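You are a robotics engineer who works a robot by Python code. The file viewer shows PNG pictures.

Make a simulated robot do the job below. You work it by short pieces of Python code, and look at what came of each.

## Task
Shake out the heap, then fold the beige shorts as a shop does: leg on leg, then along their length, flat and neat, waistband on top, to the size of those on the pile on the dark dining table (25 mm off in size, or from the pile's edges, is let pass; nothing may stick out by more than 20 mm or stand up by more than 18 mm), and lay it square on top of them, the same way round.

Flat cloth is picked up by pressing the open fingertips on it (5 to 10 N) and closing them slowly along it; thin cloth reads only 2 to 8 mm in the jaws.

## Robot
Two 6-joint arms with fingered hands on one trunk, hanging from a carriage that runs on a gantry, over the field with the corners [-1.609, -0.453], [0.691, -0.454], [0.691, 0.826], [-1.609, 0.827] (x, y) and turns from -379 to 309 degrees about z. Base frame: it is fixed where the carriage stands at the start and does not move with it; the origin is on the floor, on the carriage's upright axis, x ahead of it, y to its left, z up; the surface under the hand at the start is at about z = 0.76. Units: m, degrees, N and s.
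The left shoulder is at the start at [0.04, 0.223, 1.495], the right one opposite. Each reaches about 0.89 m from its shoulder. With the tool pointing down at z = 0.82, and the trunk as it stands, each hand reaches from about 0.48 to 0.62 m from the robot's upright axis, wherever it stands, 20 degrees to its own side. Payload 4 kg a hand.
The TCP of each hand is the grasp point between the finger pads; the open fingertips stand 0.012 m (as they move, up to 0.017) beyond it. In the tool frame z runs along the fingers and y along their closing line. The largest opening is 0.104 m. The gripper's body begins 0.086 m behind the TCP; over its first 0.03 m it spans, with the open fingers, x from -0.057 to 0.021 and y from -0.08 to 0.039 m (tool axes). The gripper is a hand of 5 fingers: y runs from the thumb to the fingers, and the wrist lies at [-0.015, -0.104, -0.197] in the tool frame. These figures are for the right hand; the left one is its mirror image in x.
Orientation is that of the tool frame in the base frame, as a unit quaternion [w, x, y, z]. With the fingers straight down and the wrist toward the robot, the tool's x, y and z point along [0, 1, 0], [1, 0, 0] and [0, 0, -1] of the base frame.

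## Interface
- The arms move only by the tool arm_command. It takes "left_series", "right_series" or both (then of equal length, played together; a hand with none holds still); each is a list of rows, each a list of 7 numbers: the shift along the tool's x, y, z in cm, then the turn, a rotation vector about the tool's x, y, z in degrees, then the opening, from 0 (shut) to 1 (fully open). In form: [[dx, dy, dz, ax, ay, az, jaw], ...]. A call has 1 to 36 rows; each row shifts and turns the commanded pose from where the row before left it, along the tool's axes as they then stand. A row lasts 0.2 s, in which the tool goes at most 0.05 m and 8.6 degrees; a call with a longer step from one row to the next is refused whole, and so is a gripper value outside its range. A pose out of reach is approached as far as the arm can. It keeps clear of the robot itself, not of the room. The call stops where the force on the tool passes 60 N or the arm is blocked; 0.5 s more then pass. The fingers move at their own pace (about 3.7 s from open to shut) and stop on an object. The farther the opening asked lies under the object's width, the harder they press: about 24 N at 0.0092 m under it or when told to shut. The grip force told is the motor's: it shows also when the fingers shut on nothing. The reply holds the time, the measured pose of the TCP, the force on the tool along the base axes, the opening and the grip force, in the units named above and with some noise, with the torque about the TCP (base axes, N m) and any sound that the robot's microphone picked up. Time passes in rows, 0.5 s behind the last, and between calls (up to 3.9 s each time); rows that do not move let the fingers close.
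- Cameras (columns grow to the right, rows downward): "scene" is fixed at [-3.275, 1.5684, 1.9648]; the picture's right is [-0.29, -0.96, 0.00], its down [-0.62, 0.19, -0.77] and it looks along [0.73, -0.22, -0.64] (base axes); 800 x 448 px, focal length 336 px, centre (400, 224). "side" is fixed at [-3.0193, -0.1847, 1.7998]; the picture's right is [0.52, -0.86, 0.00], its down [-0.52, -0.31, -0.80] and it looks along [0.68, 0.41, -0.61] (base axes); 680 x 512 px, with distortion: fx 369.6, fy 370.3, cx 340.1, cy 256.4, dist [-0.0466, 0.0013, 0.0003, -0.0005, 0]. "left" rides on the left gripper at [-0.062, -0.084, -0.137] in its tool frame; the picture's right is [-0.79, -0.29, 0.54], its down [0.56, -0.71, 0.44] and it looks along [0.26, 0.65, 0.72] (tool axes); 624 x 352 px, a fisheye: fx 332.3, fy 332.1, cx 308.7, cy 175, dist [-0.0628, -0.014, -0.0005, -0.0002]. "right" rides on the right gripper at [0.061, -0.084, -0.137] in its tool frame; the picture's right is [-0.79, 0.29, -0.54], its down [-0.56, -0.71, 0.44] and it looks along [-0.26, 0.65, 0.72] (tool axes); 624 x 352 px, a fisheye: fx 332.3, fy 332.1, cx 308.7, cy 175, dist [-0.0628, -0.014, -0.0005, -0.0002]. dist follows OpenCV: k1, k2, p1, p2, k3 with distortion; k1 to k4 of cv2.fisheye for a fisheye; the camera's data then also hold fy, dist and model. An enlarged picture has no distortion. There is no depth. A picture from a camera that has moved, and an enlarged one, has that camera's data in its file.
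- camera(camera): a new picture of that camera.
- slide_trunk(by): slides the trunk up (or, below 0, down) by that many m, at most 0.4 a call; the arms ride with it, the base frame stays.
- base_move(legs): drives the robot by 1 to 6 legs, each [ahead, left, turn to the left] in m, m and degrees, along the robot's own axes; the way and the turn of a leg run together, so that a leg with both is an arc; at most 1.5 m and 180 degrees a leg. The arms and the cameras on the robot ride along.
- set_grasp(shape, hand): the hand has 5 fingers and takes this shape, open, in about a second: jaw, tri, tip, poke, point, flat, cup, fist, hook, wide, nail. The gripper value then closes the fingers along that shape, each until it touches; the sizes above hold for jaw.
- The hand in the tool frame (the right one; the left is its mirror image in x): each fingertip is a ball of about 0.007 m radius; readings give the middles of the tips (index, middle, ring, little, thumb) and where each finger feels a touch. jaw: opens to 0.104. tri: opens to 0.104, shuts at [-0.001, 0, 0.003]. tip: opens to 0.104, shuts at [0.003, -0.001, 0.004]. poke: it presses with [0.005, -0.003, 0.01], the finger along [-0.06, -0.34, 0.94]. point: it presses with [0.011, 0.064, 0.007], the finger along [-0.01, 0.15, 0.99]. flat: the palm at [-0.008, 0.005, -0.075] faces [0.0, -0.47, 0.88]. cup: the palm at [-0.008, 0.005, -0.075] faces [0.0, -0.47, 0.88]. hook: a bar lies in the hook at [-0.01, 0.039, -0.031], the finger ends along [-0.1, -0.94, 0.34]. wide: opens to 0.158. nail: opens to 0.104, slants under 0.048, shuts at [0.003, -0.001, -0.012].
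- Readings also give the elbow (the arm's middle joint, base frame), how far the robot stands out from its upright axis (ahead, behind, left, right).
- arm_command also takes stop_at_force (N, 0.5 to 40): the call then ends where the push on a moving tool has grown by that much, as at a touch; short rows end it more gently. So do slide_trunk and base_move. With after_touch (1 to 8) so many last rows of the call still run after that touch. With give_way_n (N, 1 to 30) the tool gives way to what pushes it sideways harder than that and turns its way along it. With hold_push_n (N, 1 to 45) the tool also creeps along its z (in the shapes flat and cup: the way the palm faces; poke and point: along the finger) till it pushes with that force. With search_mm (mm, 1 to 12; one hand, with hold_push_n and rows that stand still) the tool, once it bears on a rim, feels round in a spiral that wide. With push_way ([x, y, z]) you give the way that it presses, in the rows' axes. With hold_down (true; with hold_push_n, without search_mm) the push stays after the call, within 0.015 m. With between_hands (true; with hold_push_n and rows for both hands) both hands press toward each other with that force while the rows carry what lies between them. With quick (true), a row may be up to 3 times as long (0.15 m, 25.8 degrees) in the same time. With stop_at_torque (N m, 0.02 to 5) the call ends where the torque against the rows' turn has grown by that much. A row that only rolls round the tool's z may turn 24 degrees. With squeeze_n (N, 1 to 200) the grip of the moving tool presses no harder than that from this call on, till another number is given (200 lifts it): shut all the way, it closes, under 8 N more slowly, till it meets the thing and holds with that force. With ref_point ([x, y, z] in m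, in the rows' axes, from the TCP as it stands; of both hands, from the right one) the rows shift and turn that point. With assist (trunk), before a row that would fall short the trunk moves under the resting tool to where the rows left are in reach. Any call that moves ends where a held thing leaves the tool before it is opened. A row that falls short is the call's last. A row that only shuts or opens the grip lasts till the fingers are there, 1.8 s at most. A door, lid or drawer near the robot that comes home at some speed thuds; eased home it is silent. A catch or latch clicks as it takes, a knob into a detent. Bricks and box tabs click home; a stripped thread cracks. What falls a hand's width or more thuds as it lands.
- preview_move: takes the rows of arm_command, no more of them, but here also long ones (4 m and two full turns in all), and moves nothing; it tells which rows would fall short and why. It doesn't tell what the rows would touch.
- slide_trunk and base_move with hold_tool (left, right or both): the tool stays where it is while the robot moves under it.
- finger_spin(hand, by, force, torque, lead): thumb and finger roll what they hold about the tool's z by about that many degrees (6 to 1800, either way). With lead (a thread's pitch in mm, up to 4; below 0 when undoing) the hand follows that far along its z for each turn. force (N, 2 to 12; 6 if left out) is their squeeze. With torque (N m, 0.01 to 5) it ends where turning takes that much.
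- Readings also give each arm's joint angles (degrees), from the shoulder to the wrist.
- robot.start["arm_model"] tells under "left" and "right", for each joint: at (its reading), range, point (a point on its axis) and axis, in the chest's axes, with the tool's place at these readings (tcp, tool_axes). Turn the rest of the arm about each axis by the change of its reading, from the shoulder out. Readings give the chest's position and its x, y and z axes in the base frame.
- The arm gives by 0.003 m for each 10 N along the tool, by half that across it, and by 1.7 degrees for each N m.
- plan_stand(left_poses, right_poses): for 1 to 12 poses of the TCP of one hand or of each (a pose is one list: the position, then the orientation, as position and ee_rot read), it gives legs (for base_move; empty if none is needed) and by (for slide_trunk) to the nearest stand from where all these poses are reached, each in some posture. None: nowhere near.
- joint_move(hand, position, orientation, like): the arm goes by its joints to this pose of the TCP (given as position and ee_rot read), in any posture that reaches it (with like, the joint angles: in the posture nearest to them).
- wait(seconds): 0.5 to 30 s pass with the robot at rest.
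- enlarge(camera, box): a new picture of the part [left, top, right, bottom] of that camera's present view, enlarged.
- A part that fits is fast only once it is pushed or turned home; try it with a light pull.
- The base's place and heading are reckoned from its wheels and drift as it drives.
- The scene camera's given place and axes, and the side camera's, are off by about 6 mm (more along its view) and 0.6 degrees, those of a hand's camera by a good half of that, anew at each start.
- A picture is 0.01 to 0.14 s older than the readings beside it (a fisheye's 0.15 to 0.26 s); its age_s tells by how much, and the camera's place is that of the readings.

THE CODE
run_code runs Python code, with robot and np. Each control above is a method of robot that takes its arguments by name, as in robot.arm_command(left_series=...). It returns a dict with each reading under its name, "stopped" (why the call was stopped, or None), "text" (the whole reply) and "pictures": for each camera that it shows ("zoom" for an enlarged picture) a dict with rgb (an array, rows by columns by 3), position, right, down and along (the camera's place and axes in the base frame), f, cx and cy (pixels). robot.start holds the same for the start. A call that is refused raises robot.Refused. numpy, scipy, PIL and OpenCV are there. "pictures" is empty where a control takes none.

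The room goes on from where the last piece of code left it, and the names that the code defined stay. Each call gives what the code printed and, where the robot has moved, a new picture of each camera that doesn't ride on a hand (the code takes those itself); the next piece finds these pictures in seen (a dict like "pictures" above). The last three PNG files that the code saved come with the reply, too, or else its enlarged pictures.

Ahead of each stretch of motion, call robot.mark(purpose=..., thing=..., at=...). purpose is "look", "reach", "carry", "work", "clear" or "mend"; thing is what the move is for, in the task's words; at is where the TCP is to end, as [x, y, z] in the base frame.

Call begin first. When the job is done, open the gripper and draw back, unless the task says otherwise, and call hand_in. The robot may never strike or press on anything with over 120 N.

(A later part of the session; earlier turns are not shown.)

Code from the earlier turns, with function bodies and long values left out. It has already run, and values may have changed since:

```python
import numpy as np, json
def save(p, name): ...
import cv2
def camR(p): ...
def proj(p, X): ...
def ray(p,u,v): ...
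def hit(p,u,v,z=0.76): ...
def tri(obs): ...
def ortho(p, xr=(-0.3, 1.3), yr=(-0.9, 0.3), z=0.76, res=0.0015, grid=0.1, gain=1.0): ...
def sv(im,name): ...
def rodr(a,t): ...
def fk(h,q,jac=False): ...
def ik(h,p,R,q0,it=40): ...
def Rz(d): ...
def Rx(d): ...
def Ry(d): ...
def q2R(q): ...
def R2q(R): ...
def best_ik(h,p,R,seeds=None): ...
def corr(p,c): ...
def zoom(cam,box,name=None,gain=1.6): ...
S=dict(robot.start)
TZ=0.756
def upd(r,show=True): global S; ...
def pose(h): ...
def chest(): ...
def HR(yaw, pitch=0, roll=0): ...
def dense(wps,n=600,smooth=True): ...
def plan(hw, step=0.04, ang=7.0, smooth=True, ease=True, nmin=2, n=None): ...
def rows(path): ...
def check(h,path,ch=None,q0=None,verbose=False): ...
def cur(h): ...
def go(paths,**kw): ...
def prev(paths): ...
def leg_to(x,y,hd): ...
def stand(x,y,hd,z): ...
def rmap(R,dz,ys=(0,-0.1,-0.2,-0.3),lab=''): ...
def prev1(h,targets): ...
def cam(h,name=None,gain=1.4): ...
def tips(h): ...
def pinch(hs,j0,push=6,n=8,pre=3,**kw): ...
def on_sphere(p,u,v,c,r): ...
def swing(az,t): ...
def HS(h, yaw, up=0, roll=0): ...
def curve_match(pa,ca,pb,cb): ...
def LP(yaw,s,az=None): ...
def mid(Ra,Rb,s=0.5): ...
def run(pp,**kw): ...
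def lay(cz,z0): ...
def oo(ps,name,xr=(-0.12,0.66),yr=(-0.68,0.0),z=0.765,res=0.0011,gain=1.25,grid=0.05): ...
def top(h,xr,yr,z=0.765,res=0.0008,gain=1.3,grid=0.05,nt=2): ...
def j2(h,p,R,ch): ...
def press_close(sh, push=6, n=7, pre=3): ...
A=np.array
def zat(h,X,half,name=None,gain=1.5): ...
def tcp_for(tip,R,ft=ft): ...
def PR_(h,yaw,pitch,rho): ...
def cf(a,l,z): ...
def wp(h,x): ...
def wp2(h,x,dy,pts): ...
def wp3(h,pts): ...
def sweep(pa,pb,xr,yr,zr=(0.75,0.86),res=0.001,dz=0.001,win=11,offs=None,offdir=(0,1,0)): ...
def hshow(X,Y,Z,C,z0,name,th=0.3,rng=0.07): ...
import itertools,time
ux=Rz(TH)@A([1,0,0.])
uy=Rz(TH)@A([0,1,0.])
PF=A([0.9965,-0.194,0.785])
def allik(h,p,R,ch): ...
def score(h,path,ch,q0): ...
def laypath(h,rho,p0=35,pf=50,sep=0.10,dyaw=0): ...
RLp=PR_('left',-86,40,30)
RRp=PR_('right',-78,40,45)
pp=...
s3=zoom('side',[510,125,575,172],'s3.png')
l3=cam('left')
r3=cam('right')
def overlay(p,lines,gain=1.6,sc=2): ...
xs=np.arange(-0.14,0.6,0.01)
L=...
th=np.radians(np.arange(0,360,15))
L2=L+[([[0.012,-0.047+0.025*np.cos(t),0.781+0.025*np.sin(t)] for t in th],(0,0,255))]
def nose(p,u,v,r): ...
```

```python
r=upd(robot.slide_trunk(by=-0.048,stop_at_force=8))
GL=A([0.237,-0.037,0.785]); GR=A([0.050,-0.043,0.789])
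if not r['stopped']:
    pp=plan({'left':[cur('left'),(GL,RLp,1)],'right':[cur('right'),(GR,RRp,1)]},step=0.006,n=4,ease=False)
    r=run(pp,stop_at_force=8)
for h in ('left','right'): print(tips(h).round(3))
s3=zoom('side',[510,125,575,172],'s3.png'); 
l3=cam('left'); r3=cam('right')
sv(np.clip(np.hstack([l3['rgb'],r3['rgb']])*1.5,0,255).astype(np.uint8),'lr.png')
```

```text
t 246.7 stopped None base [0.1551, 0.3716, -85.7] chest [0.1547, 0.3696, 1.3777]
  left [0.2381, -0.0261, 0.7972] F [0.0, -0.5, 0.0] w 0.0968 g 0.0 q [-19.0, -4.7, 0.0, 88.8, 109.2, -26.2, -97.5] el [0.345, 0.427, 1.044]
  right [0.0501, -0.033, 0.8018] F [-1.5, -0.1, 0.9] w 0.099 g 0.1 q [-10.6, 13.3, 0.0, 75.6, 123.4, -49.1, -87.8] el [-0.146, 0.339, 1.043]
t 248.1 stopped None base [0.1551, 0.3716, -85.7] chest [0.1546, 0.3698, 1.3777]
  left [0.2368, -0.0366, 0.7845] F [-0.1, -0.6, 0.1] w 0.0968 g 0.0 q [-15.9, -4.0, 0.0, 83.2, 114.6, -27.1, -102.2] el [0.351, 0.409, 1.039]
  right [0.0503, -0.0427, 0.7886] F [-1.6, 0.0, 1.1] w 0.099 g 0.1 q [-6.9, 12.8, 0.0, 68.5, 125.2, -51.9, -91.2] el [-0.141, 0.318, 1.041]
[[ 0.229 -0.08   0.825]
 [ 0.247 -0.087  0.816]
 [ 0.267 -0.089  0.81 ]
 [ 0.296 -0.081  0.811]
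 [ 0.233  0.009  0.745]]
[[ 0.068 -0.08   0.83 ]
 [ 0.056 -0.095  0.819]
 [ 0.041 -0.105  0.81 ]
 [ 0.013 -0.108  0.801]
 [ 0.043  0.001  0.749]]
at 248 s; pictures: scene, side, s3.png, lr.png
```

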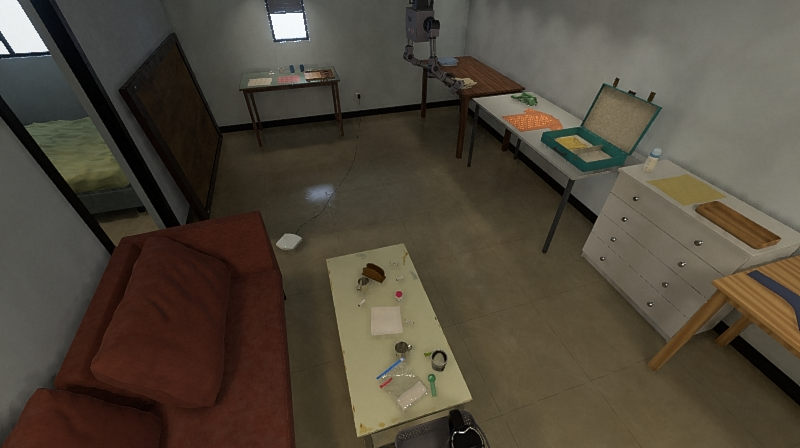

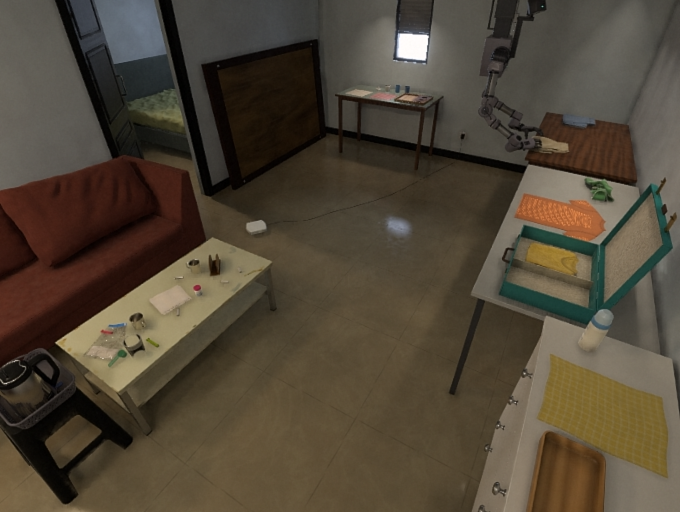

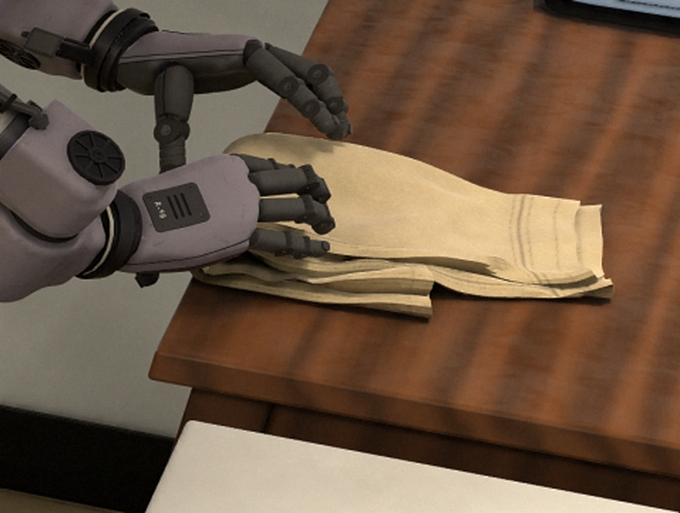

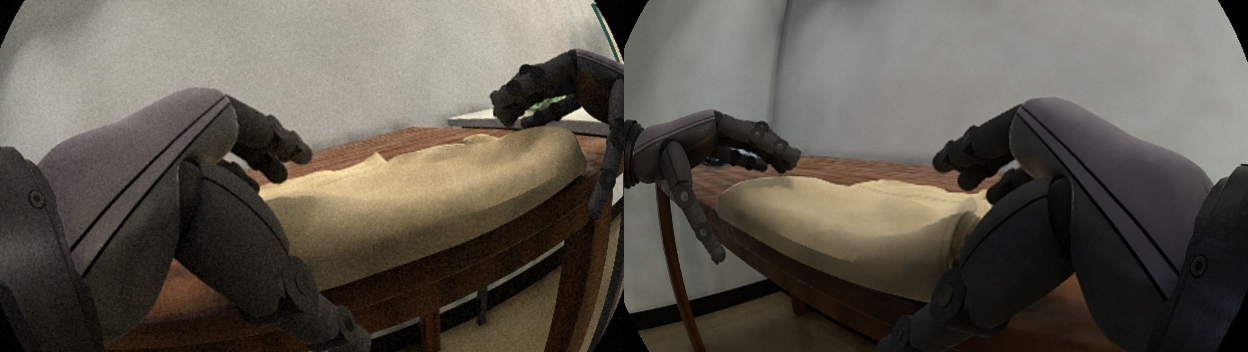

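```python
robot.mark(purpose='reach',thing='pinch the fold of the beige shorts with both hands',at=[0.237,-0.037,0.785])
pp={}
for h,dx in (('left',0.0),('right',0.006)):
    p,R,_=cur(h)
    pp[h]=[(p,R,1.0)]+[(p+A([dx,0,0]),R,j) for j in (0.85,0.7,0.55,0.4,0.25,0.12,0,0,0)]
r=go(pp)
for h in ('left','right'): print(tips(h).round(3))
print([l for l in r['text'].split('\n') if 'touch' in l or 'mean' in l])
s4=zoom('side',[510,125,575,172],'s3.png'); c4=zoom('scene',[432,62,492,98],'c3.png')
l4=cam('left'); r4=cam('right')
sv(np.clip(np.hstack([l4['rgb'],r4['rgb']])*1.5,0,255).astype(np.uint8),'lr.png')
```

```text
t 252.3 stopped None base [0.1551, 0.3716, -85.7] chest [0.1547, 0.3695, 1.3777]
  left [0.2369, -0.0371, 0.7851] F [0.0, -0.9, 1.9] w 0.0121 g 24.3 q [-15.9, -4.0, 0.0, 83.3, 114.6, -27.1, -102.2] el [0.351, 0.41, 1.039]
  right [0.056, -0.0436, 0.7887] F [-1.3, -0.6, 1.2] w 0.0134 g 24.6 q [-6.9, 12.1, 0.0, 68.8, 124.6, -51.5, -91.1] el [-0.138, 0.318, 1.04]
[[ 0.23  -0.048  0.795]
 [ 0.245 -0.053  0.788]
 [ 0.261 -0.054  0.782]
 [ 0.283 -0.051  0.782]
 [ 0.235 -0.032  0.782]]
[[ 0.066 -0.052  0.8  ]
 [ 0.056 -0.062  0.791]
 [ 0.042 -0.069  0.782]
 [ 0.022 -0.075  0.778]
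 [ 0.055 -0.04   0.788]]
['left_mean force: [-0.32, -0.72, 0.52]', 'right_mean force: [-1.34, -0.29, 0.82]']
at 252 s; pictures: scene, side, s3.png, c3.png, lr.png
```

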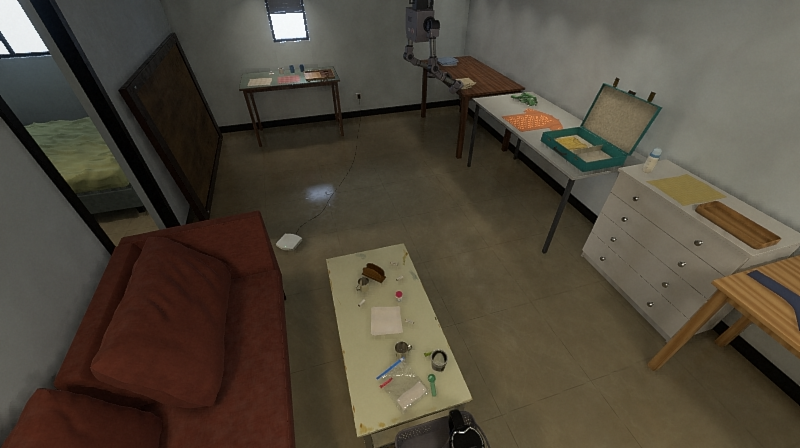

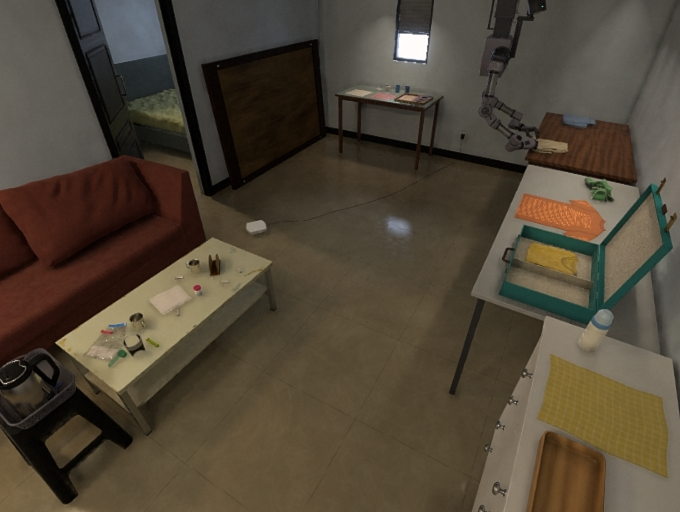

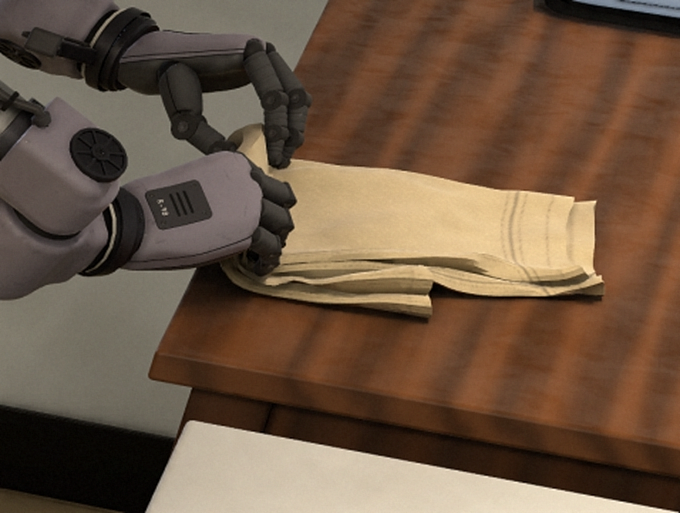

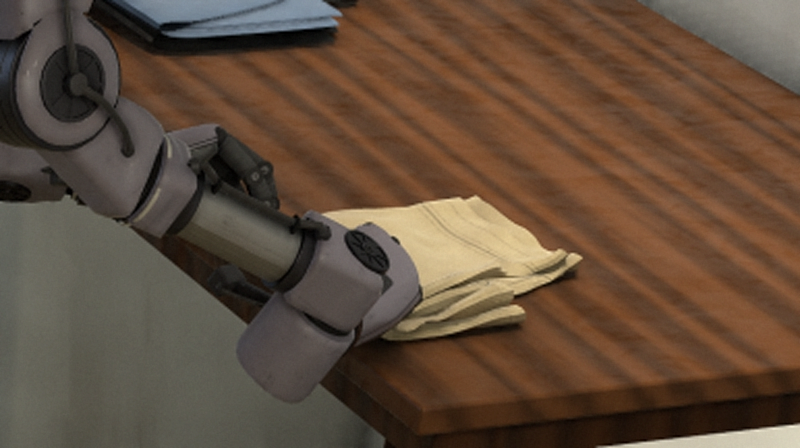

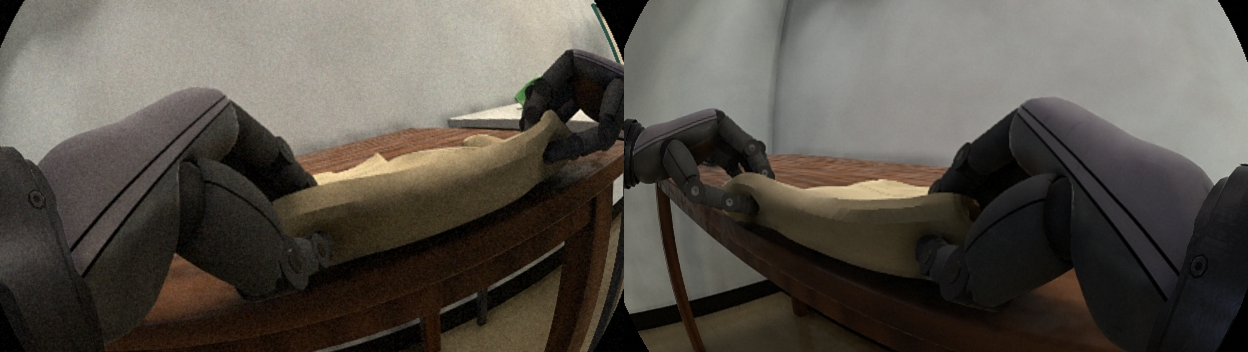

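```python
print('W+ inner',hit(s4,596,201,TZ+0.008),'W+ outer',hit(s4,573,198,TZ+0.014),'W- inner',hit(s4,604,286,TZ+0.008),'H',hit(s4,430,313,TZ+0.003))
print('before: W+',hit(s3,602,205,TZ+0.008),'W-',hit(s3,612,288,TZ+0.008))
za=zat('left',GR,70); zb=zat('right',GL,70)
sv(np.clip(np.hstack([za['rgb'],zb['rgb']])*1.7,0,255).astype(np.uint8),'lr.png')
print(za['rgb'].shape,zb['rgb'].shape)
```

```text
W+ inner [ 0.3412 -0.2807  0.764 ] W+ outer [ 0.3203 -0.264   0.77  ] W- inner [ 0.147  -0.3005  0.764 ] H [ 0.0387 -0.1936  0.759 ]
before: W+ [ 0.3338 -0.2855  0.764 ] W- [ 0.1456 -0.306   0.764 ]
(624, 624, 3) (624, 624, 3)
at 252 s; pictures: lr.png
```

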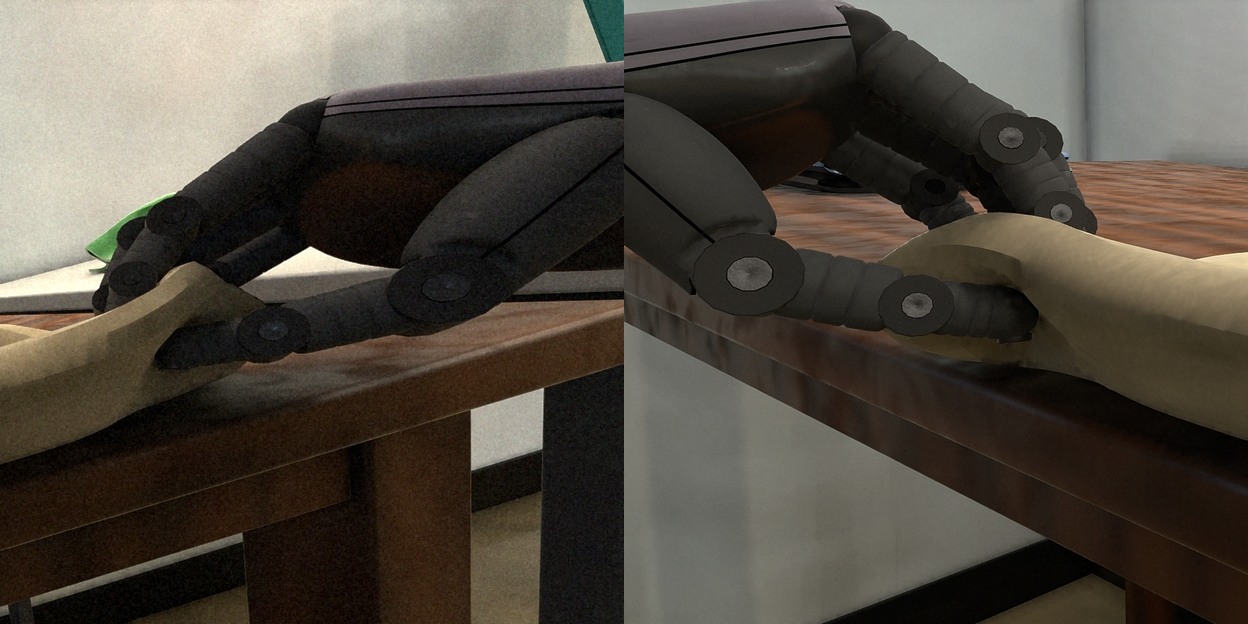

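```python
P0={h:pose(h) for h in ('left','right')}; M0=(P0['left'][0]+P0['right'][0])/2
def pair(M,a=0,dp=0):
    out={}
    for h,(p,R) in P0.items():
        Rr=Rz(a)@Rz(2.1)@Rx(-dp)@Rz(-2.1)    # dp>0: more pitch
        out[h]=(A(M)+Rz(a)@(p-M0),Rr@R,0)
    return out
print(pair(M0,0,10)['left'][1][:,2],P0['left'][1][:,2])
def ppair(keys,start=True,**kw):
    w={h:([cur(h)] if start else [])+[pair(*k)[h] for k in keys] for h in ('left','right')}
    return plan(w,**kw)
B=(0.69,0.22,-60)
def rel(Mw,a,B):
    bx,by,bh=S['robot x, y, heading']; d=Rz(bh-B[2])@(A(Mw)-A([B[0],B[1],0]))
    return d+A([bx,by,0]), a+bh-B[2]
Mh=PF-0.005*ux-0.22*uy+A([0,0,0.325]); Mr,ar=rel(Mh,0.7,B); print(Mh,Mr,ar)
lift=ppair([(M0+A([0,-0.015,0.04]),0),(M0+A([0,-0.08,0.14]),-3),(M0+A([-0.002,-0.18,0.255]),-13),(Mr,ar)],step=0.022,ang=4)
print(len(lift['left']))
print(robot.preview_move(**{h+'_series':rows(p) for h,p in lift.items()})['text'])
for h in lift: print(check(h,lift[h][::2]+lift[h][-1:],verbose=True))
LK=[(Mh,0.7,0)]+[(PF-0.005*ux+dy*uy+A([0,0,dz]),0.7,dp) for dy,dz,dp in ((-0.245,0.27,2),(-0.20,0.20,3),(-0.12,0.115,4),(-0.021,0.032,2))]
lay=ppair(LK,start=False,step=0.03)
for h in lay: print(check(h,lay[h],ch=stand(*B,1.378),q0=check(h,lift[h])['q'],verbose=True))
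```

```text
[-0.4612 -0.6955 -0.551 ] [-0.4651 -0.5896 -0.6604]
[ 1.0023 -0.414   1.11  ] [ 0.1615 -0.3351  1.11  ] -25.0
25
left hand would fall short: row 5, 6, 7, 8, 9, 10, 11, 12, 13, 14, 15, 16 (row 5: the arm would meet the robot's body; short by 0.009 m and 0.0 degrees; another posture of the arm reaches the last pose; with assist the robot looks for a place from which the rows are in reach)
left fingertips at the last pose, as now bent (base frame): [[0.235, -0.379, 1.115], [0.246, -0.389, 1.108], [0.261, -0.397, 1.102], [0.282, -0.403, 1.103], [0.246, -0.366, 1.103]]
right fingertips at the last pose, as now bent (base frame): [[0.083, -0.311, 1.123], [0.07, -0.316, 1.114], [0.055, -0.317, 1.104], [0.034, -0.313, 1.101], [0.08, -0.296, 1.111]]
[ 0.237 -0.037  0.785] [ -16.   -4.    0.   83.  114.  -27. -102.] 0.0
[ 0.237 -0.044  0.807] [-17.  -6.   0.  90. 103. -26. -91.] 0.0001
[ 0.237 -0.063  0.846] [-18. -10.   0.  98.  82. -26. -72.] 0.0002
[ 0.237 -0.087  0.882] [-16. -13.   0. 103.  67. -29. -59.] 0.0001
[ 0.237 -0.114  0.916] [-12. -15.   0. 105.  56. -33. -49.] 0.0001
[ 0.237 -0.142  0.949] [ -8. -16.   0. 107.  49. -37. -42.] 0.0001
[ 0.235 -0.171  0.981] [ -2. -16.   0. 106.  45. -42. -36.] 0.0
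[ 0.234 -0.202  1.011] [  5. -15.   0. 104.  43. -46. -32.] 0.0
[ 0.233 -0.235  1.039] [ 12. -13.   0. 100.  43. -49. -29.] 0.0
[ 0.234 -0.272  1.062] [ 20. -11.   0.  94.  46. -51. -28.] 0.0
[ 0.238 -0.309  1.083] [ 29.  -8.   0.  84.  51. -53. -29.] 0.0001
[ 0.242 -0.349  1.1  ] [ 39.  -5.   0.  72.  58. -53. -34.] 0.0001
[ 0.245 -0.37   1.108] [ 45.  -4.   0.  62.  63. -53. -38.] 0.0001
[ 0.245 -0.37   1.108] [ 45.  -4.   0.  62.  63. -53. -38.] 0.0001
{'margin': np.float64(7.1), 'err': np.float64(0.0002), 'dq': np.float64(20.9), 'q': array([ 45. ,  -3.7,   0. ,  62.3,  62.7, -53.4, -38.3]), 'elmin': array([0.285, 0.081, 1.039]), 'elmax': array([0.378, 0.417, 1.156])}
[ 0.056 -0.044  0.789] [ -7.  12.   0.  69. 125. -52. -91.] 0.0
[ 0.056 -0.051  0.811] [ -9.  13.   0.  76. 121. -49. -85.] 0.0
[ 0.056 -0.069  0.85 ] [-10.  13.   0.  86. 115. -44. -75.] 0.0
[ 0.056 -0.09   0.885] [-10.  13.   0.  94. 108. -40. -65.] 0.0
[ 0.056 -0.113  0.919] [ -9.  13.   0. 100.  99. -37. -54.] 0.0
[ 0.056 -0.134  0.953] [ -8.  11.   0. 105.  88. -35. -43.] 0.0
[ 0.056 -0.156  0.985] [ -6.   9.   0. 109.  77. -35. -32.] 0.0
[ 0.056 -0.178  1.015] [ -4.   6.   0. 111.  66. -35. -22.] 0.0
[ 0.056 -0.202  1.042] [ -0.   4.   0. 112.  56. -36. -15.] 0.0
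[ 0.058 -0.228  1.066] [  4.  -0.   0. 111.  47. -37.  -9.] 0.0
[ 0.064 -0.256  1.086] [  8.  -4.   0. 109.  38. -37.  -4.] 0.0
[ 0.073 -0.284  1.104] [ 13.  -8.   0. 105.  29. -36.  -0.] 0.0
[ 0.078 -0.3    1.112] [ 15. -10.   0. 102.  25. -35.   2.] 0.0
[ 0.078 -0.3    1.112] [ 15. -10.   0. 102.  25. -35.   2.] 0.0
{'margin': np.float64(13.1), 'err': np.float64(0.0), 'dq': np.float64(11.5), 'q': array([ 15.3,  -9.9,   0. , 102.2,  24.8, -35.1,   1.9]), 'elmin': array([-0.146,  0.199,  1.034]), 'elmax': array([0.003, 0.338, 1.059])}
[ 1.093 -0.41   1.108] [ 46.  -4.   0.  61.  63. -53. -39.] 0.0
[ 1.093 -0.416  1.101] [ 47.  -4.   0.  58.  65. -52. -42.] 0.0
[ 1.093 -0.427  1.084] [ 50.  -3.   0.  49.  70. -49. -49.] 0.0001
[ 1.094 -0.434  1.057] [ 56.  -2.   0.  31.  82. -47. -65.] 0.0001
[ 1.094 -0.428  1.031] [ 59.  -1.   0.  20.  91. -47. -77.] 0.0031
[ 1.093 -0.411  1.009] [ 56.  -0.   0.  22.  93. -48. -79.] 0.001
[ 1.092 -0.393  0.988] [ 50.   0.   0.  30.  92. -49. -76.] 0.0002
[ 1.091 -0.376  0.966] [ 46.   1.   0.  33.  93. -50. -78.] 0.0001
[ 1.09  -0.357  0.945] [ 43.   2.   0.  36.  95. -51. -80.] 0.0001
[ 1.089 -0.338  0.925] [ 40.   3.   0.  37.  97. -52. -82.] 0.0001
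[ 1.088 -0.318  0.906] [ 37.   4.   0.  38. 100. -53. -84.] 0.0001
[ 1.087 -0.298  0.887] [ 34.   5.   0.  38. 102. -54. -87.] 0.0001
[ 1.086 -0.277  0.869] [ 32.   6.   0.  39. 103. -55. -88.] 0.0
[ 1.085 -0.256  0.851] [ 30.   7.   0.  39. 105. -56. -90.] 0.0001
[ 1.084 -0.234  0.833] [ 28.   8.   0.  38. 107. -57. -92.] 0.0001
[ 1.083 -0.219  0.821] [ 26.   9.   0.  38. 108. -58. -94.] 0.0
[ 1.083 -0.211  0.815] [ 26.   9.   0.  37. 109. -58. -95.] 0.0001
{'margin': np.float64(18.2), 'err': np.float64(0.0031), 'dq': np.float64(17.4), 'q': array([ 25.7,   9.2,   0. ,  37.3, 108.8, -58.2, -95.1]), 'elmin': array([1.017, 0.023, 1.085]), 'elmax': array([1.052, 0.173, 1.229])}
[ 0.912 -0.418  1.112] [ 16. -10.   0. 102.  25. -35.   2.] 0.0
[ 0.912 -0.424  1.104] [ 16.  -9.   0. 100.  27. -33.   1.] 0.0
[ 0.913 -0.435  1.087] [ 17.  -7.   0.  96.  31. -30.  -2.] 0.0
[ 0.913 -0.443  1.061] [ 17.  -6.   0.  91.  38. -26.  -9.] 0.0
[ 0.913 -0.436  1.035] [ 15.  -5.   0.  89.  44. -23. -16.] 0.0
[ 0.912 -0.42   1.012] [ 13.  -6.   0.  89.  49. -21. -22.] 0.0
[ 0.911 -0.402  0.991] [ 10.  -6.   0.  90.  55. -20. -28.] 0.0001
[ 0.91  -0.384  0.97 ] [  8.  -6.   0.  89.  62. -18. -37.] 0.0001
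[ 0.909 -0.366  0.949] [  5.  -6.   0.  89.  71. -17. -46.] 0.0001
[ 0.908 -0.347  0.929] [  3.  -6.   0.  88.  82. -17. -57.] 0.0002
[ 0.907 -0.327  0.91 ] [  1.  -5.   0.  87.  95. -17. -70.] 0.0
[ 0.906 -0.307  0.891] [ -1.  -4.   0.  84. 107. -18. -82.] 0.0
[ 0.905 -0.286  0.872] [ -2.  -4.   0.  82. 118. -20. -93.] 0.0002
[ 0.904 -0.265  0.854] [  -4.   -4.    0.   78.  127.  -22. -103.] 0.0001
[ 0.903 -0.243  0.837] [  -5.   -4.    0.   75.  135.  -25. -111.] 0.0
[ 0.903 -0.227  0.825] [  -6.   -5.    0.   72.  139.  -27. -116.] 0.0
[ 0.902 -0.22   0.819] [  -6.   -5.    0.   71.  141.  -28. -118.] 0.0
{'margin': np.float64(13.3), 'err': np.float64(0.0002), 'dq': np.float64(12.9), 'q': array([  -5.8,   -4.9,    0. ,   70.8,  140.6,  -28.3, -118. ]), 'elmin': array([ 0.54 , -0.021,  1.034]), 'elmax': array([0.627, 0.093, 1.06 ])}
at 252 s; pictures: scene, side
```

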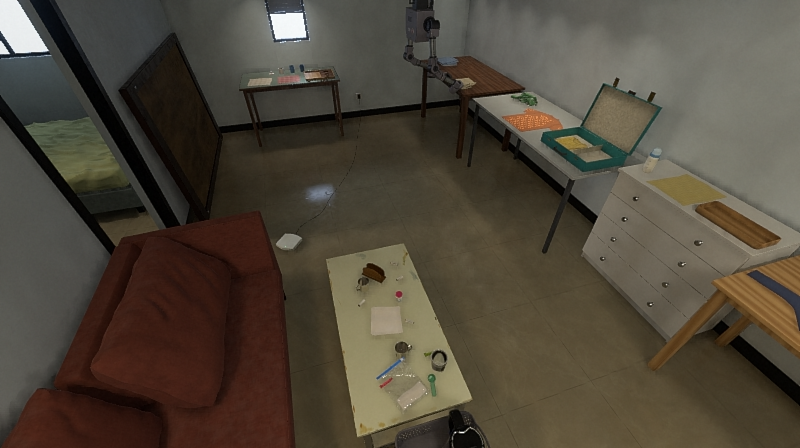

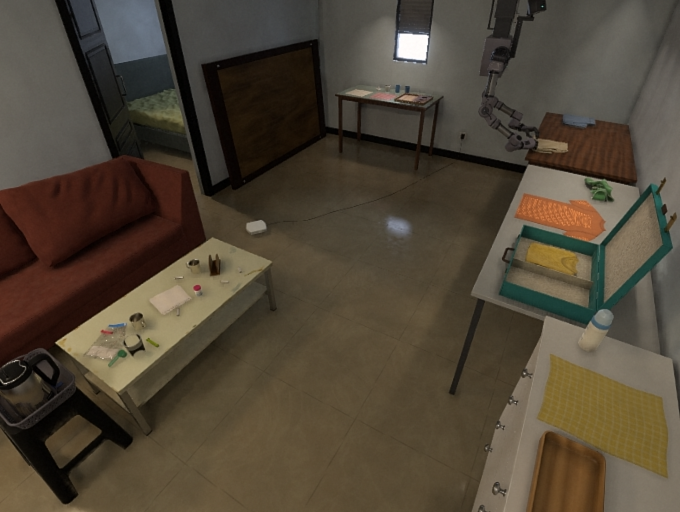

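```python
def scq(h,path,ch,q0):
    c,Rc=ch; q=A(q0,float); s=99; Q=[]
    for p,R,_ in path:
        q,e,mg=ik(h,Rc.T@(p-c),Rc.T@R,q,it=40)
        if e>1e-3: return -99,None
        lim=-10 if q[0]<12 else max(-22,-10-(q[0]-12)*0.3)
        s=min(s,q[1]-lim,(q[3]-22)*0.5,mg*0.9,(abs(q[5])-9)); Q.append(q.copy())
    return s,A(Q)
res=[]
for by,hd,cz,dp0,dp1,da in itertools.product((0.19,0.21,0.23),(-57,-60,-63),(1.34,1.378),(0,8),(0,8),(0,)):
    keys=[(PF-0.005*ux+dy*uy+A([0,0,dz]),0.7,dp) for dy,dz,dp in ((-0.235,0.315,dp0),(-0.24,0.27,dp0),(-0.225,0.235,dp0),(-0.195,0.195,dp0),(-0.16,0.155,(dp0+dp1)/2),(-0.12,0.115,dp1),(-0.021,0.032,dp1*0.5))]
    ch=stand(0.69,by,hd,cz)
    sl,_=scq('left',[pair(*k)['left'] for k in keys],ch,[46,-4,0,61,63,-53,-39]); sr,_=scq('right',[pair(*k)['right'] for k in keys],ch,[16,-10,0,102,25,-35,2])
    res.append((round(float(min(sl,sr)),1),round(float(sl),1),round(float(sr),1),by,hd,cz,dp0,dp1))
res.sort(reverse=True)
for r in res[:12]: print(r)
```

```text
(4.3, 9.9, 4.3, 0.21, -57, 1.34, 8, 8)
(3.8, 6.9, 3.8, 0.23, -60, 1.34, 8, 8)
(2.9, 8.6, 2.9, 0.19, -57, 1.378, 8, 8)
(2.7, 8.6, 2.7, 0.19, -57, 1.378, 8, 0)
(2.6, 5.0, 2.6, 0.21, -60, 1.378, 8, 8)
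(2.5, 12.2, 2.5, 0.21, -57, 1.34, 0, 8)
(2.2, 8.9, 2.2, 0.19, -57, 1.378, 0, 8)
(2.0, 10.0, 2.0, 0.23, -60, 1.34, 0, 8)
(2.0, 5.0, 2.0, 0.21, -60, 1.378, 8, 0)
(1.9, 12.0, 1.9, 0.19, -57, 1.378, 0, 0)
(1.9, 6.7, 1.9, 0.21, -60, 1.378, 0, 8)
(1.8, 14.1, 1.8, 0.21, -60, 1.34, 8, 8)
at 252 s; pictures: none, as the robot has not moved
```

```python
B=(0.69,0.195,-57)
Mh=PF-0.005*ux-0.215*uy+A([0,0,0.33]); Mr,ar=rel(Mh,0.7,B); print(Mh,Mr,ar)
lift=ppair([(M0+A([0.003,-0.02,0.04]),-1.5,5),(M0+A([0.018,-0.085,0.135]),-8,9),(M0+A([0.024,-0.175,0.245]),-18,9),(Mr,ar,8)],step=0.022,ang=4)
print(len(lift['left']))
print(robot.preview_move(**{h+'_series':rows(p) for h,p in lift.items()})['text'])
for h in lift: print(check(h,lift[h][::2]+lift[h][-1:],verbose=True))
```

```text
[ 1.002 -0.409  1.115] [ 0.1387 -0.308   1.115 ] -28.0
25
every row is in reach
left fingertips at the last pose, as now bent (base frame): [[0.21, -0.354, 1.121], [0.221, -0.366, 1.115], [0.235, -0.375, 1.11], [0.256, -0.382, 1.11], [0.222, -0.343, 1.107]]
right fingertips at the last pose, as now bent (base frame): [[0.063, -0.278, 1.129], [0.049, -0.283, 1.121], [0.034, -0.284, 1.113], [0.012, -0.28, 1.11], [0.059, -0.265, 1.116]]
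[ 0.237 -0.037  0.785] [ -16.   -4.    0.   83.  114.  -27. -102.] 0.0
[ 0.238 -0.047  0.805] [ -16.   -4.    0.   86.  113.  -28. -100.] 0.0
[ 0.242 -0.07   0.84 ] [-15.  -4.   0.  91. 106. -29. -93.] 0.0
[ 0.248 -0.095  0.873] [-13.  -4.   0.  95.  95. -30. -81.] 0.0001
[ 0.253 -0.121  0.905] [ -9.  -4.   0.  98.  88. -32. -72.] 0.0001
[ 0.255 -0.149  0.936] [ -5.  -4.   0.  99.  80. -34. -64.] 0.0001
[ 0.256 -0.177  0.967] [  0.  -4.   0.  99.  74. -38. -56.] 0.0001
[ 0.257 -0.206  0.997] [  6.  -4.   0.  98.  71. -41. -50.] 0.0001
[ 0.257 -0.236  1.026] [ 12.  -3.   0.  95.  69. -45. -46.] 0.0
[ 0.254 -0.267  1.053] [ 19.  -3.   0.  90.  69. -48. -44.] 0.0
[ 0.243 -0.299  1.079] [ 27.  -3.   0.  83.  69. -51. -44.] 0.0001
[ 0.229 -0.331  1.102] [ 35.  -4.   0.  74.  70. -52. -45.] 0.0001
[ 0.22  -0.348  1.113] [ 40.  -4.   0.  68.  71. -53. -47.] 0.0
[ 0.22  -0.348  1.113] [ 40.  -4.   0.  68.  71. -53. -47.] 0.0
{'margin': np.float64(18.6), 'err': np.float64(0.0001), 'dq': np.float64(11.7), 'q': array([ 39.9,  -4.4,   0. ,  68. ,  71.3, -52.9, -46.7]), 'elmin': array([0.351, 0.102, 1.033]), 'elmax': array([0.375, 0.409, 1.134])}
[ 0.056 -0.044  0.789] [ -7.  12.   0.  69. 125. -52. -91.] 0.0
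[ 0.057 -0.052  0.808] [ -8.  12.   0.  73. 125. -50. -91.] 0.0
[ 0.061 -0.069  0.844] [-10.  13.   0.  81. 125. -46. -89.] 0.0
[ 0.067 -0.087  0.877] [-11.  12.   0.  89. 121. -40. -84.] 0.0
[ 0.072 -0.106  0.908] [-11.  10.   0.  95. 115. -36. -78.] 0.0
[ 0.076 -0.126  0.94 ] [-10.   8.   0. 101. 105. -31. -69.] 0.0001
[ 0.08  -0.146  0.971] [ -9.   5.   0. 106.  91. -29. -57.] 0.0001
[ 0.082 -0.166  1.001] [ -8.   0.   0. 110.  76. -28. -45.] 0.0
[ 0.083 -0.187  1.03 ] [ -5.  -4.   0. 112.  63. -29. -35.] 0.0
[ 0.081 -0.21   1.057] [ -2.  -7.   0. 112.  51. -29. -26.] 0.0
[ 0.074 -0.233  1.082] [  2.  -9.   0. 112.  41. -29. -18.] 0.0
[ 0.064 -0.256  1.105] [  6. -10.   0. 111.  32. -29. -10.] 0.0
[ 0.057 -0.268  1.117] [  8. -10.   0. 109.  28. -29.  -6.] 0.0
[ 0.057 -0.268  1.117] [  8. -10.   0. 109.  28. -29.  -6.] 0.0
{'margin': np.float64(13.4), 'err': np.float64(0.0001), 'dq': np.float64(14.8), 'q': array([  8.3,  -9.6,   0. , 109.5,  27.7, -29.5,  -6.1]), 'elmin': array([-0.141,  0.238,  1.033]), 'elmax': array([-0.001,  0.342,  1.046])}
at 252 s; pictures: scene, side
```

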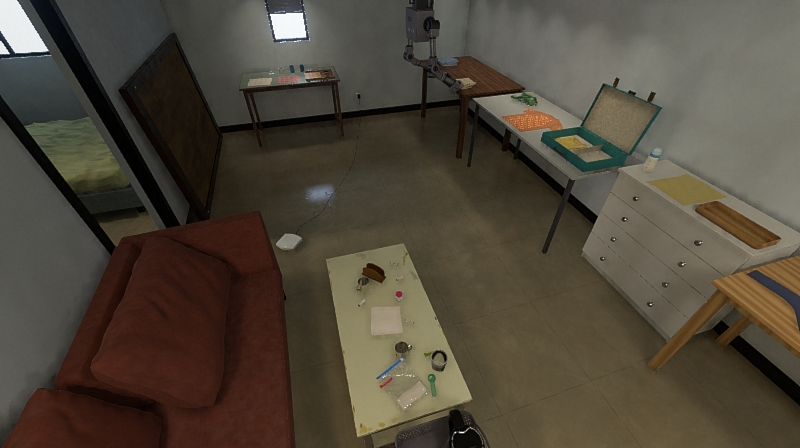

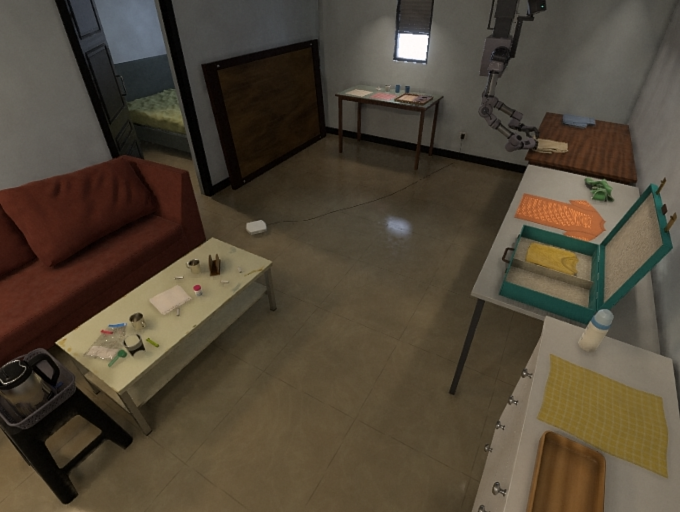

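```python
robot.mark(purpose='carry',thing='the folded beige shorts to the pile',at=[1.083,-0.211,0.816])
r=go({h:p[:10] for h,p in lift.items()})
s5=zoom('side',[510,115,580,168],'s3.png'); c5=zoom('scene',[432,55,492,98],'c3.png')
```

```text
t 254.6 stopped None base [0.1551, 0.3716, -85.7] chest [0.1546, 0.3698, 1.3777]
  left [0.2542, -0.1351, 0.9191] F [0.1, -0.6, -1.4] w 0.0079 g 23.4 q [-7.3, -4.6, 0.0, 98.6, 83.2, -32.4, -67.6] el [0.352, 0.358, 1.034]
  right [0.0746, -0.1158, 0.9242] F [-1.4, -0.1, 0.1] w 0.0083 g 24.2 q [-10.6, 9.5, 0.0, 97.9, 111.4, -33.5, -74.7] el [-0.1239, 0.3409, 1.039]
at 255 s; pictures: scene, side, s3.png, c3.png
```

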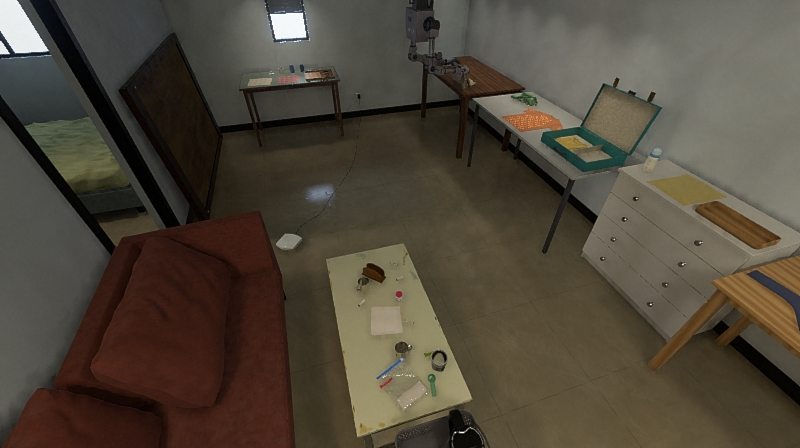

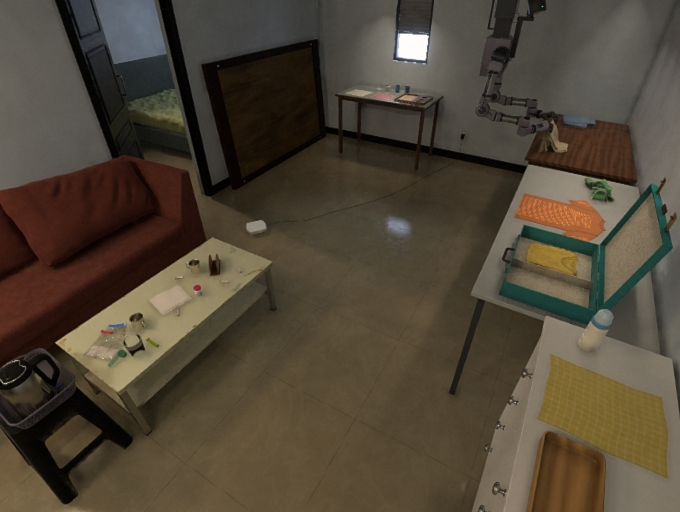

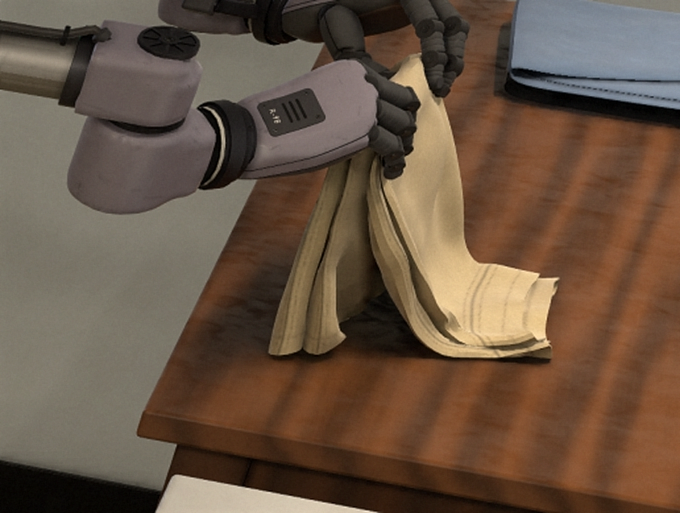

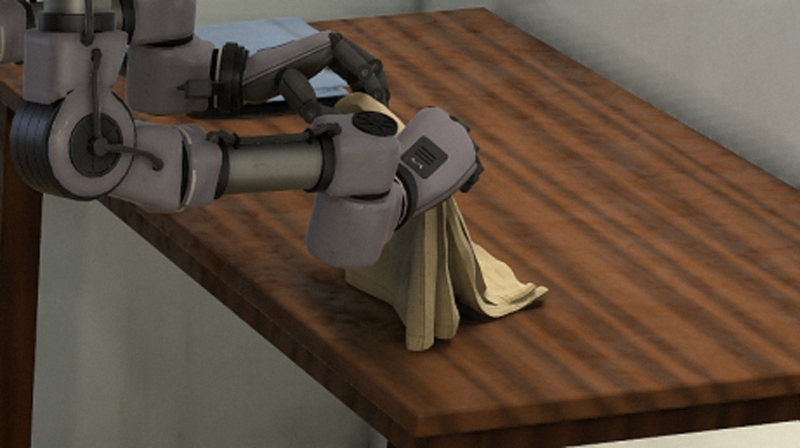

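```python
l5=cam('left'); r5=cam('right')
sv(np.clip(np.hstack([l5['rgb'],r5['rgb']])*1.6,0,255).astype(np.uint8),'lr.png')
za=zat('left',pose('right')[0],70); zb=zat('right',pose('left')[0],70)
sv(np.clip(np.hstack([za['rgb'],zb['rgb']])*1.7,0,255).astype(np.uint8),'z.png')
print(tri([(s5,284,354),(c5,420,349)]),tri([(s5,320,352),(c5,447,336)]))
for h in ('left','right'): print(tips(h).round(3))
```

```text
(array([ 0.0291, -0.109 ,  0.7627]), [0.0007052906475319774, 0.0007052906475318454]) (array([ 0.0221, -0.1342,  0.7736]), [0.0010827214645792495, 0.0010827214645792512])
[[ 0.245 -0.145  0.929]
 [ 0.261 -0.15   0.923]
 [ 0.276 -0.151  0.916]
 [ 0.298 -0.151  0.917]
 [ 0.252 -0.129  0.915]]
[[ 0.084 -0.124  0.936]
 [ 0.072 -0.133  0.927]
 [ 0.058 -0.136  0.918]
 [ 0.036 -0.141  0.915]
 [ 0.076 -0.113  0.922]]
at 256 s; pictures: lr.png, z.png
```

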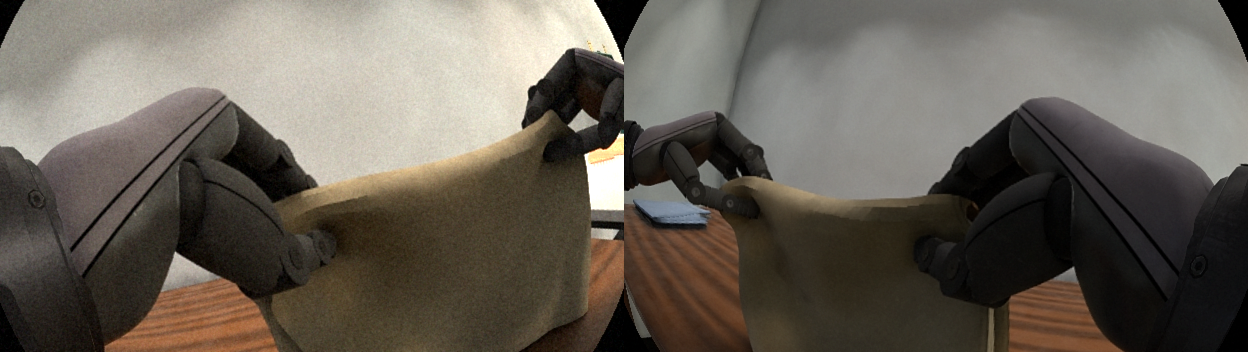

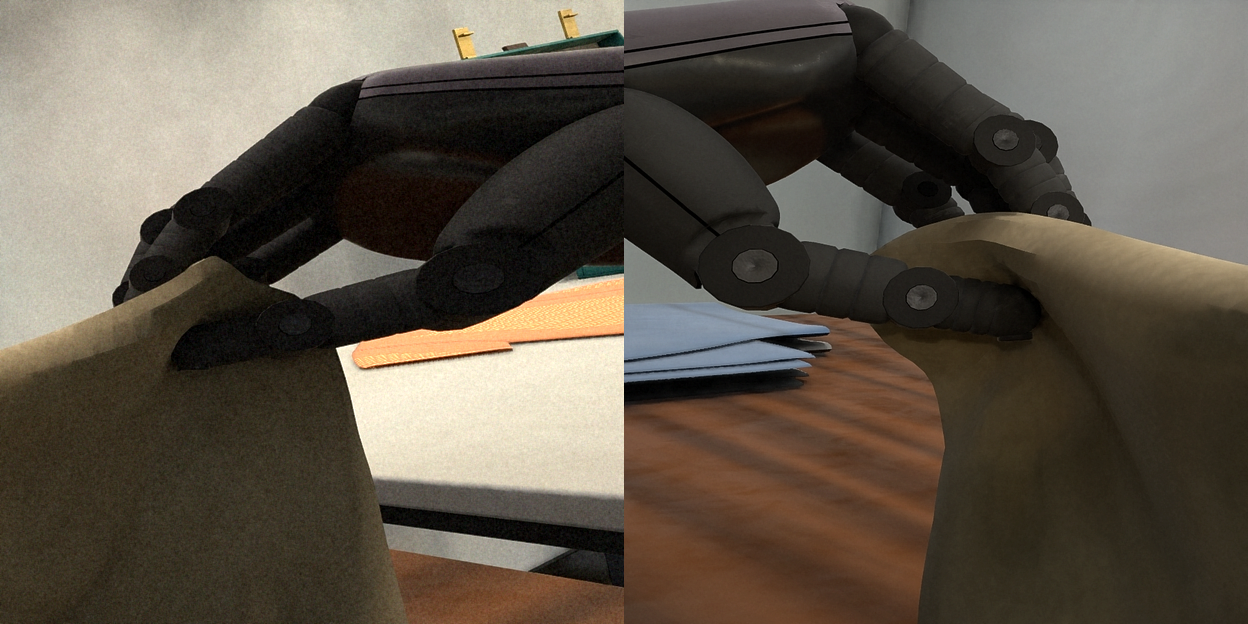

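```python
r=go({h:p[9:] for h,p in lift.items()})
s5=zoom('side',[535,85,615,165],'s3.png'); c5=zoom('scene',[435,35,505,98],'c3.png')
print(leg_to(*B))
```

```text
t 259.3 stopped None base [0.1551, 0.3716, -85.7] chest [0.1546, 0.37, 1.3777]
  left [0.2211, -0.3481, 1.1106] F [0.0, -0.9, -1.8] w 0.0074 g 24.2 q [40.1, -4.3, 0.0, 67.4, 71.6, -52.7, -46.9] el [0.373, 0.101, 1.135]
  right [0.058, -0.2673, 1.1166] F [-0.6, -0.3, -0.2] w 0.0066 g 23.7 q [8.2, -10.0, 0.0, 109.5, 27.4, -29.2, -6.4] el [0.001, 0.24, 1.046]
[0.341944050272106, 0.4550807737847425, 28.700000000000003]
at 260 s; pictures: scene, side, s3.png, c3.png
```

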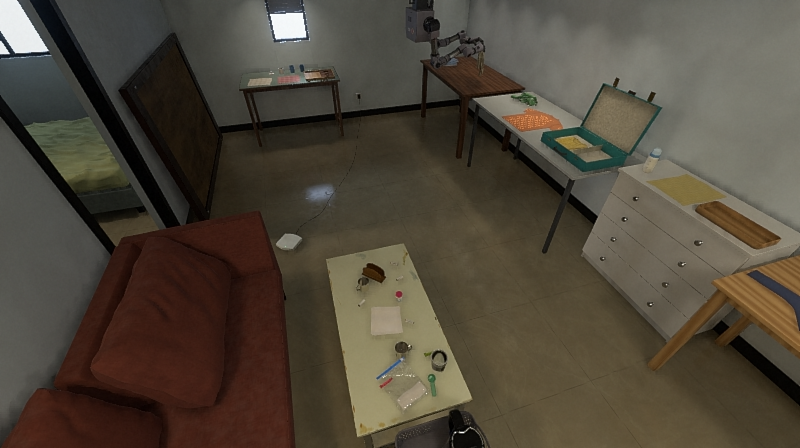

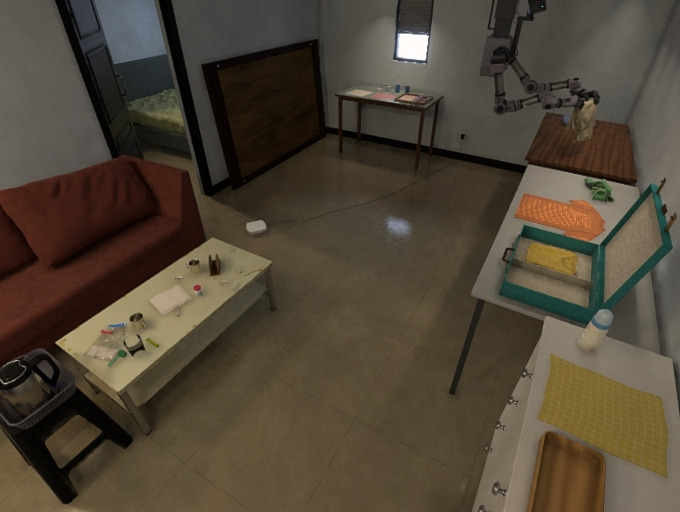

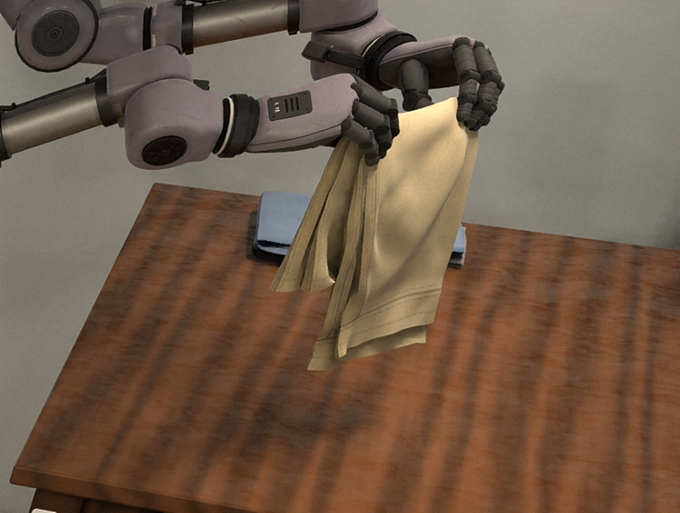

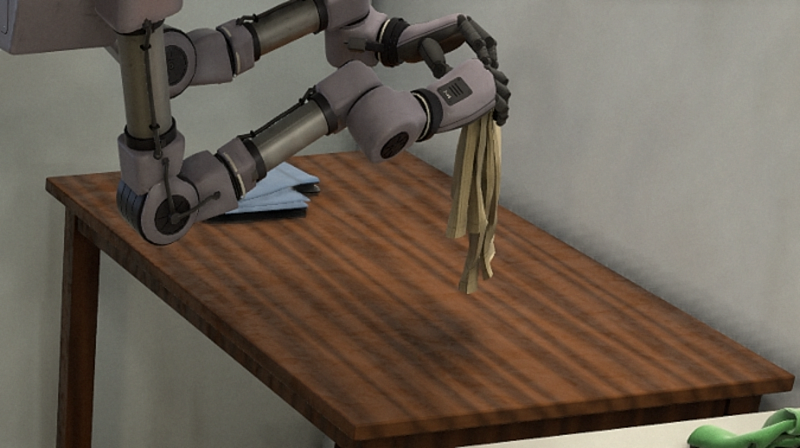

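```python
print('W-',tri([(s5,310,369),(c5,464,293)]),'H',tri([(s5,273,290),(c5,450,238)]))
r=upd(robot.base_move(legs=[leg_to(*B)]))
print([l for l in r['text'].split('\n') if any(k in l for k in ('stop','cut','touch','sound'))])
s6=zoom('side',[535,75,625,150],'s3.png'); c6=zoom('scene',[415,25,485,85],'c3.png')
l6=cam('left'); r6=cam('right')
sv(np.clip(np.hstack([l6['rgb'],r6['rgb']])*1.6,0,255).astype(np.uint8),'lr.png')
```

```text
W- (array([ 0.0837, -0.2969,  0.8554]), [0.000620835848860038, 0.0006208358488600734]) H (array([ 0.0247, -0.2286,  0.9543]), [0.0007581750500538328, 0.0007581750500538343])
t 264.8 stopped None base [0.6718, 0.1851, -57.4] chest [0.6737, 0.1865, 1.3777]
  left [1.071, -0.4152, 1.1106] F [0.6, -0.5, -1.3] w 0.0072 g 24.0 q [40.1, -4.3, 0.0, 67.4, 71.6, -52.8, -46.9] el [0.993, 0.052, 1.135]
  right [0.8886, -0.4212, 1.1167] F [-0.4, -0.9, -0.3] w 0.0063 g 23.8 q [8.1, -9.9, 0.0, 109.5, 27.3, -29.1, -6.3] el [0.599, -0.001, 1.046]
['stops so far: 1']
at 265 s; pictures: scene, side, s3.png, c3.png, lr.png
```

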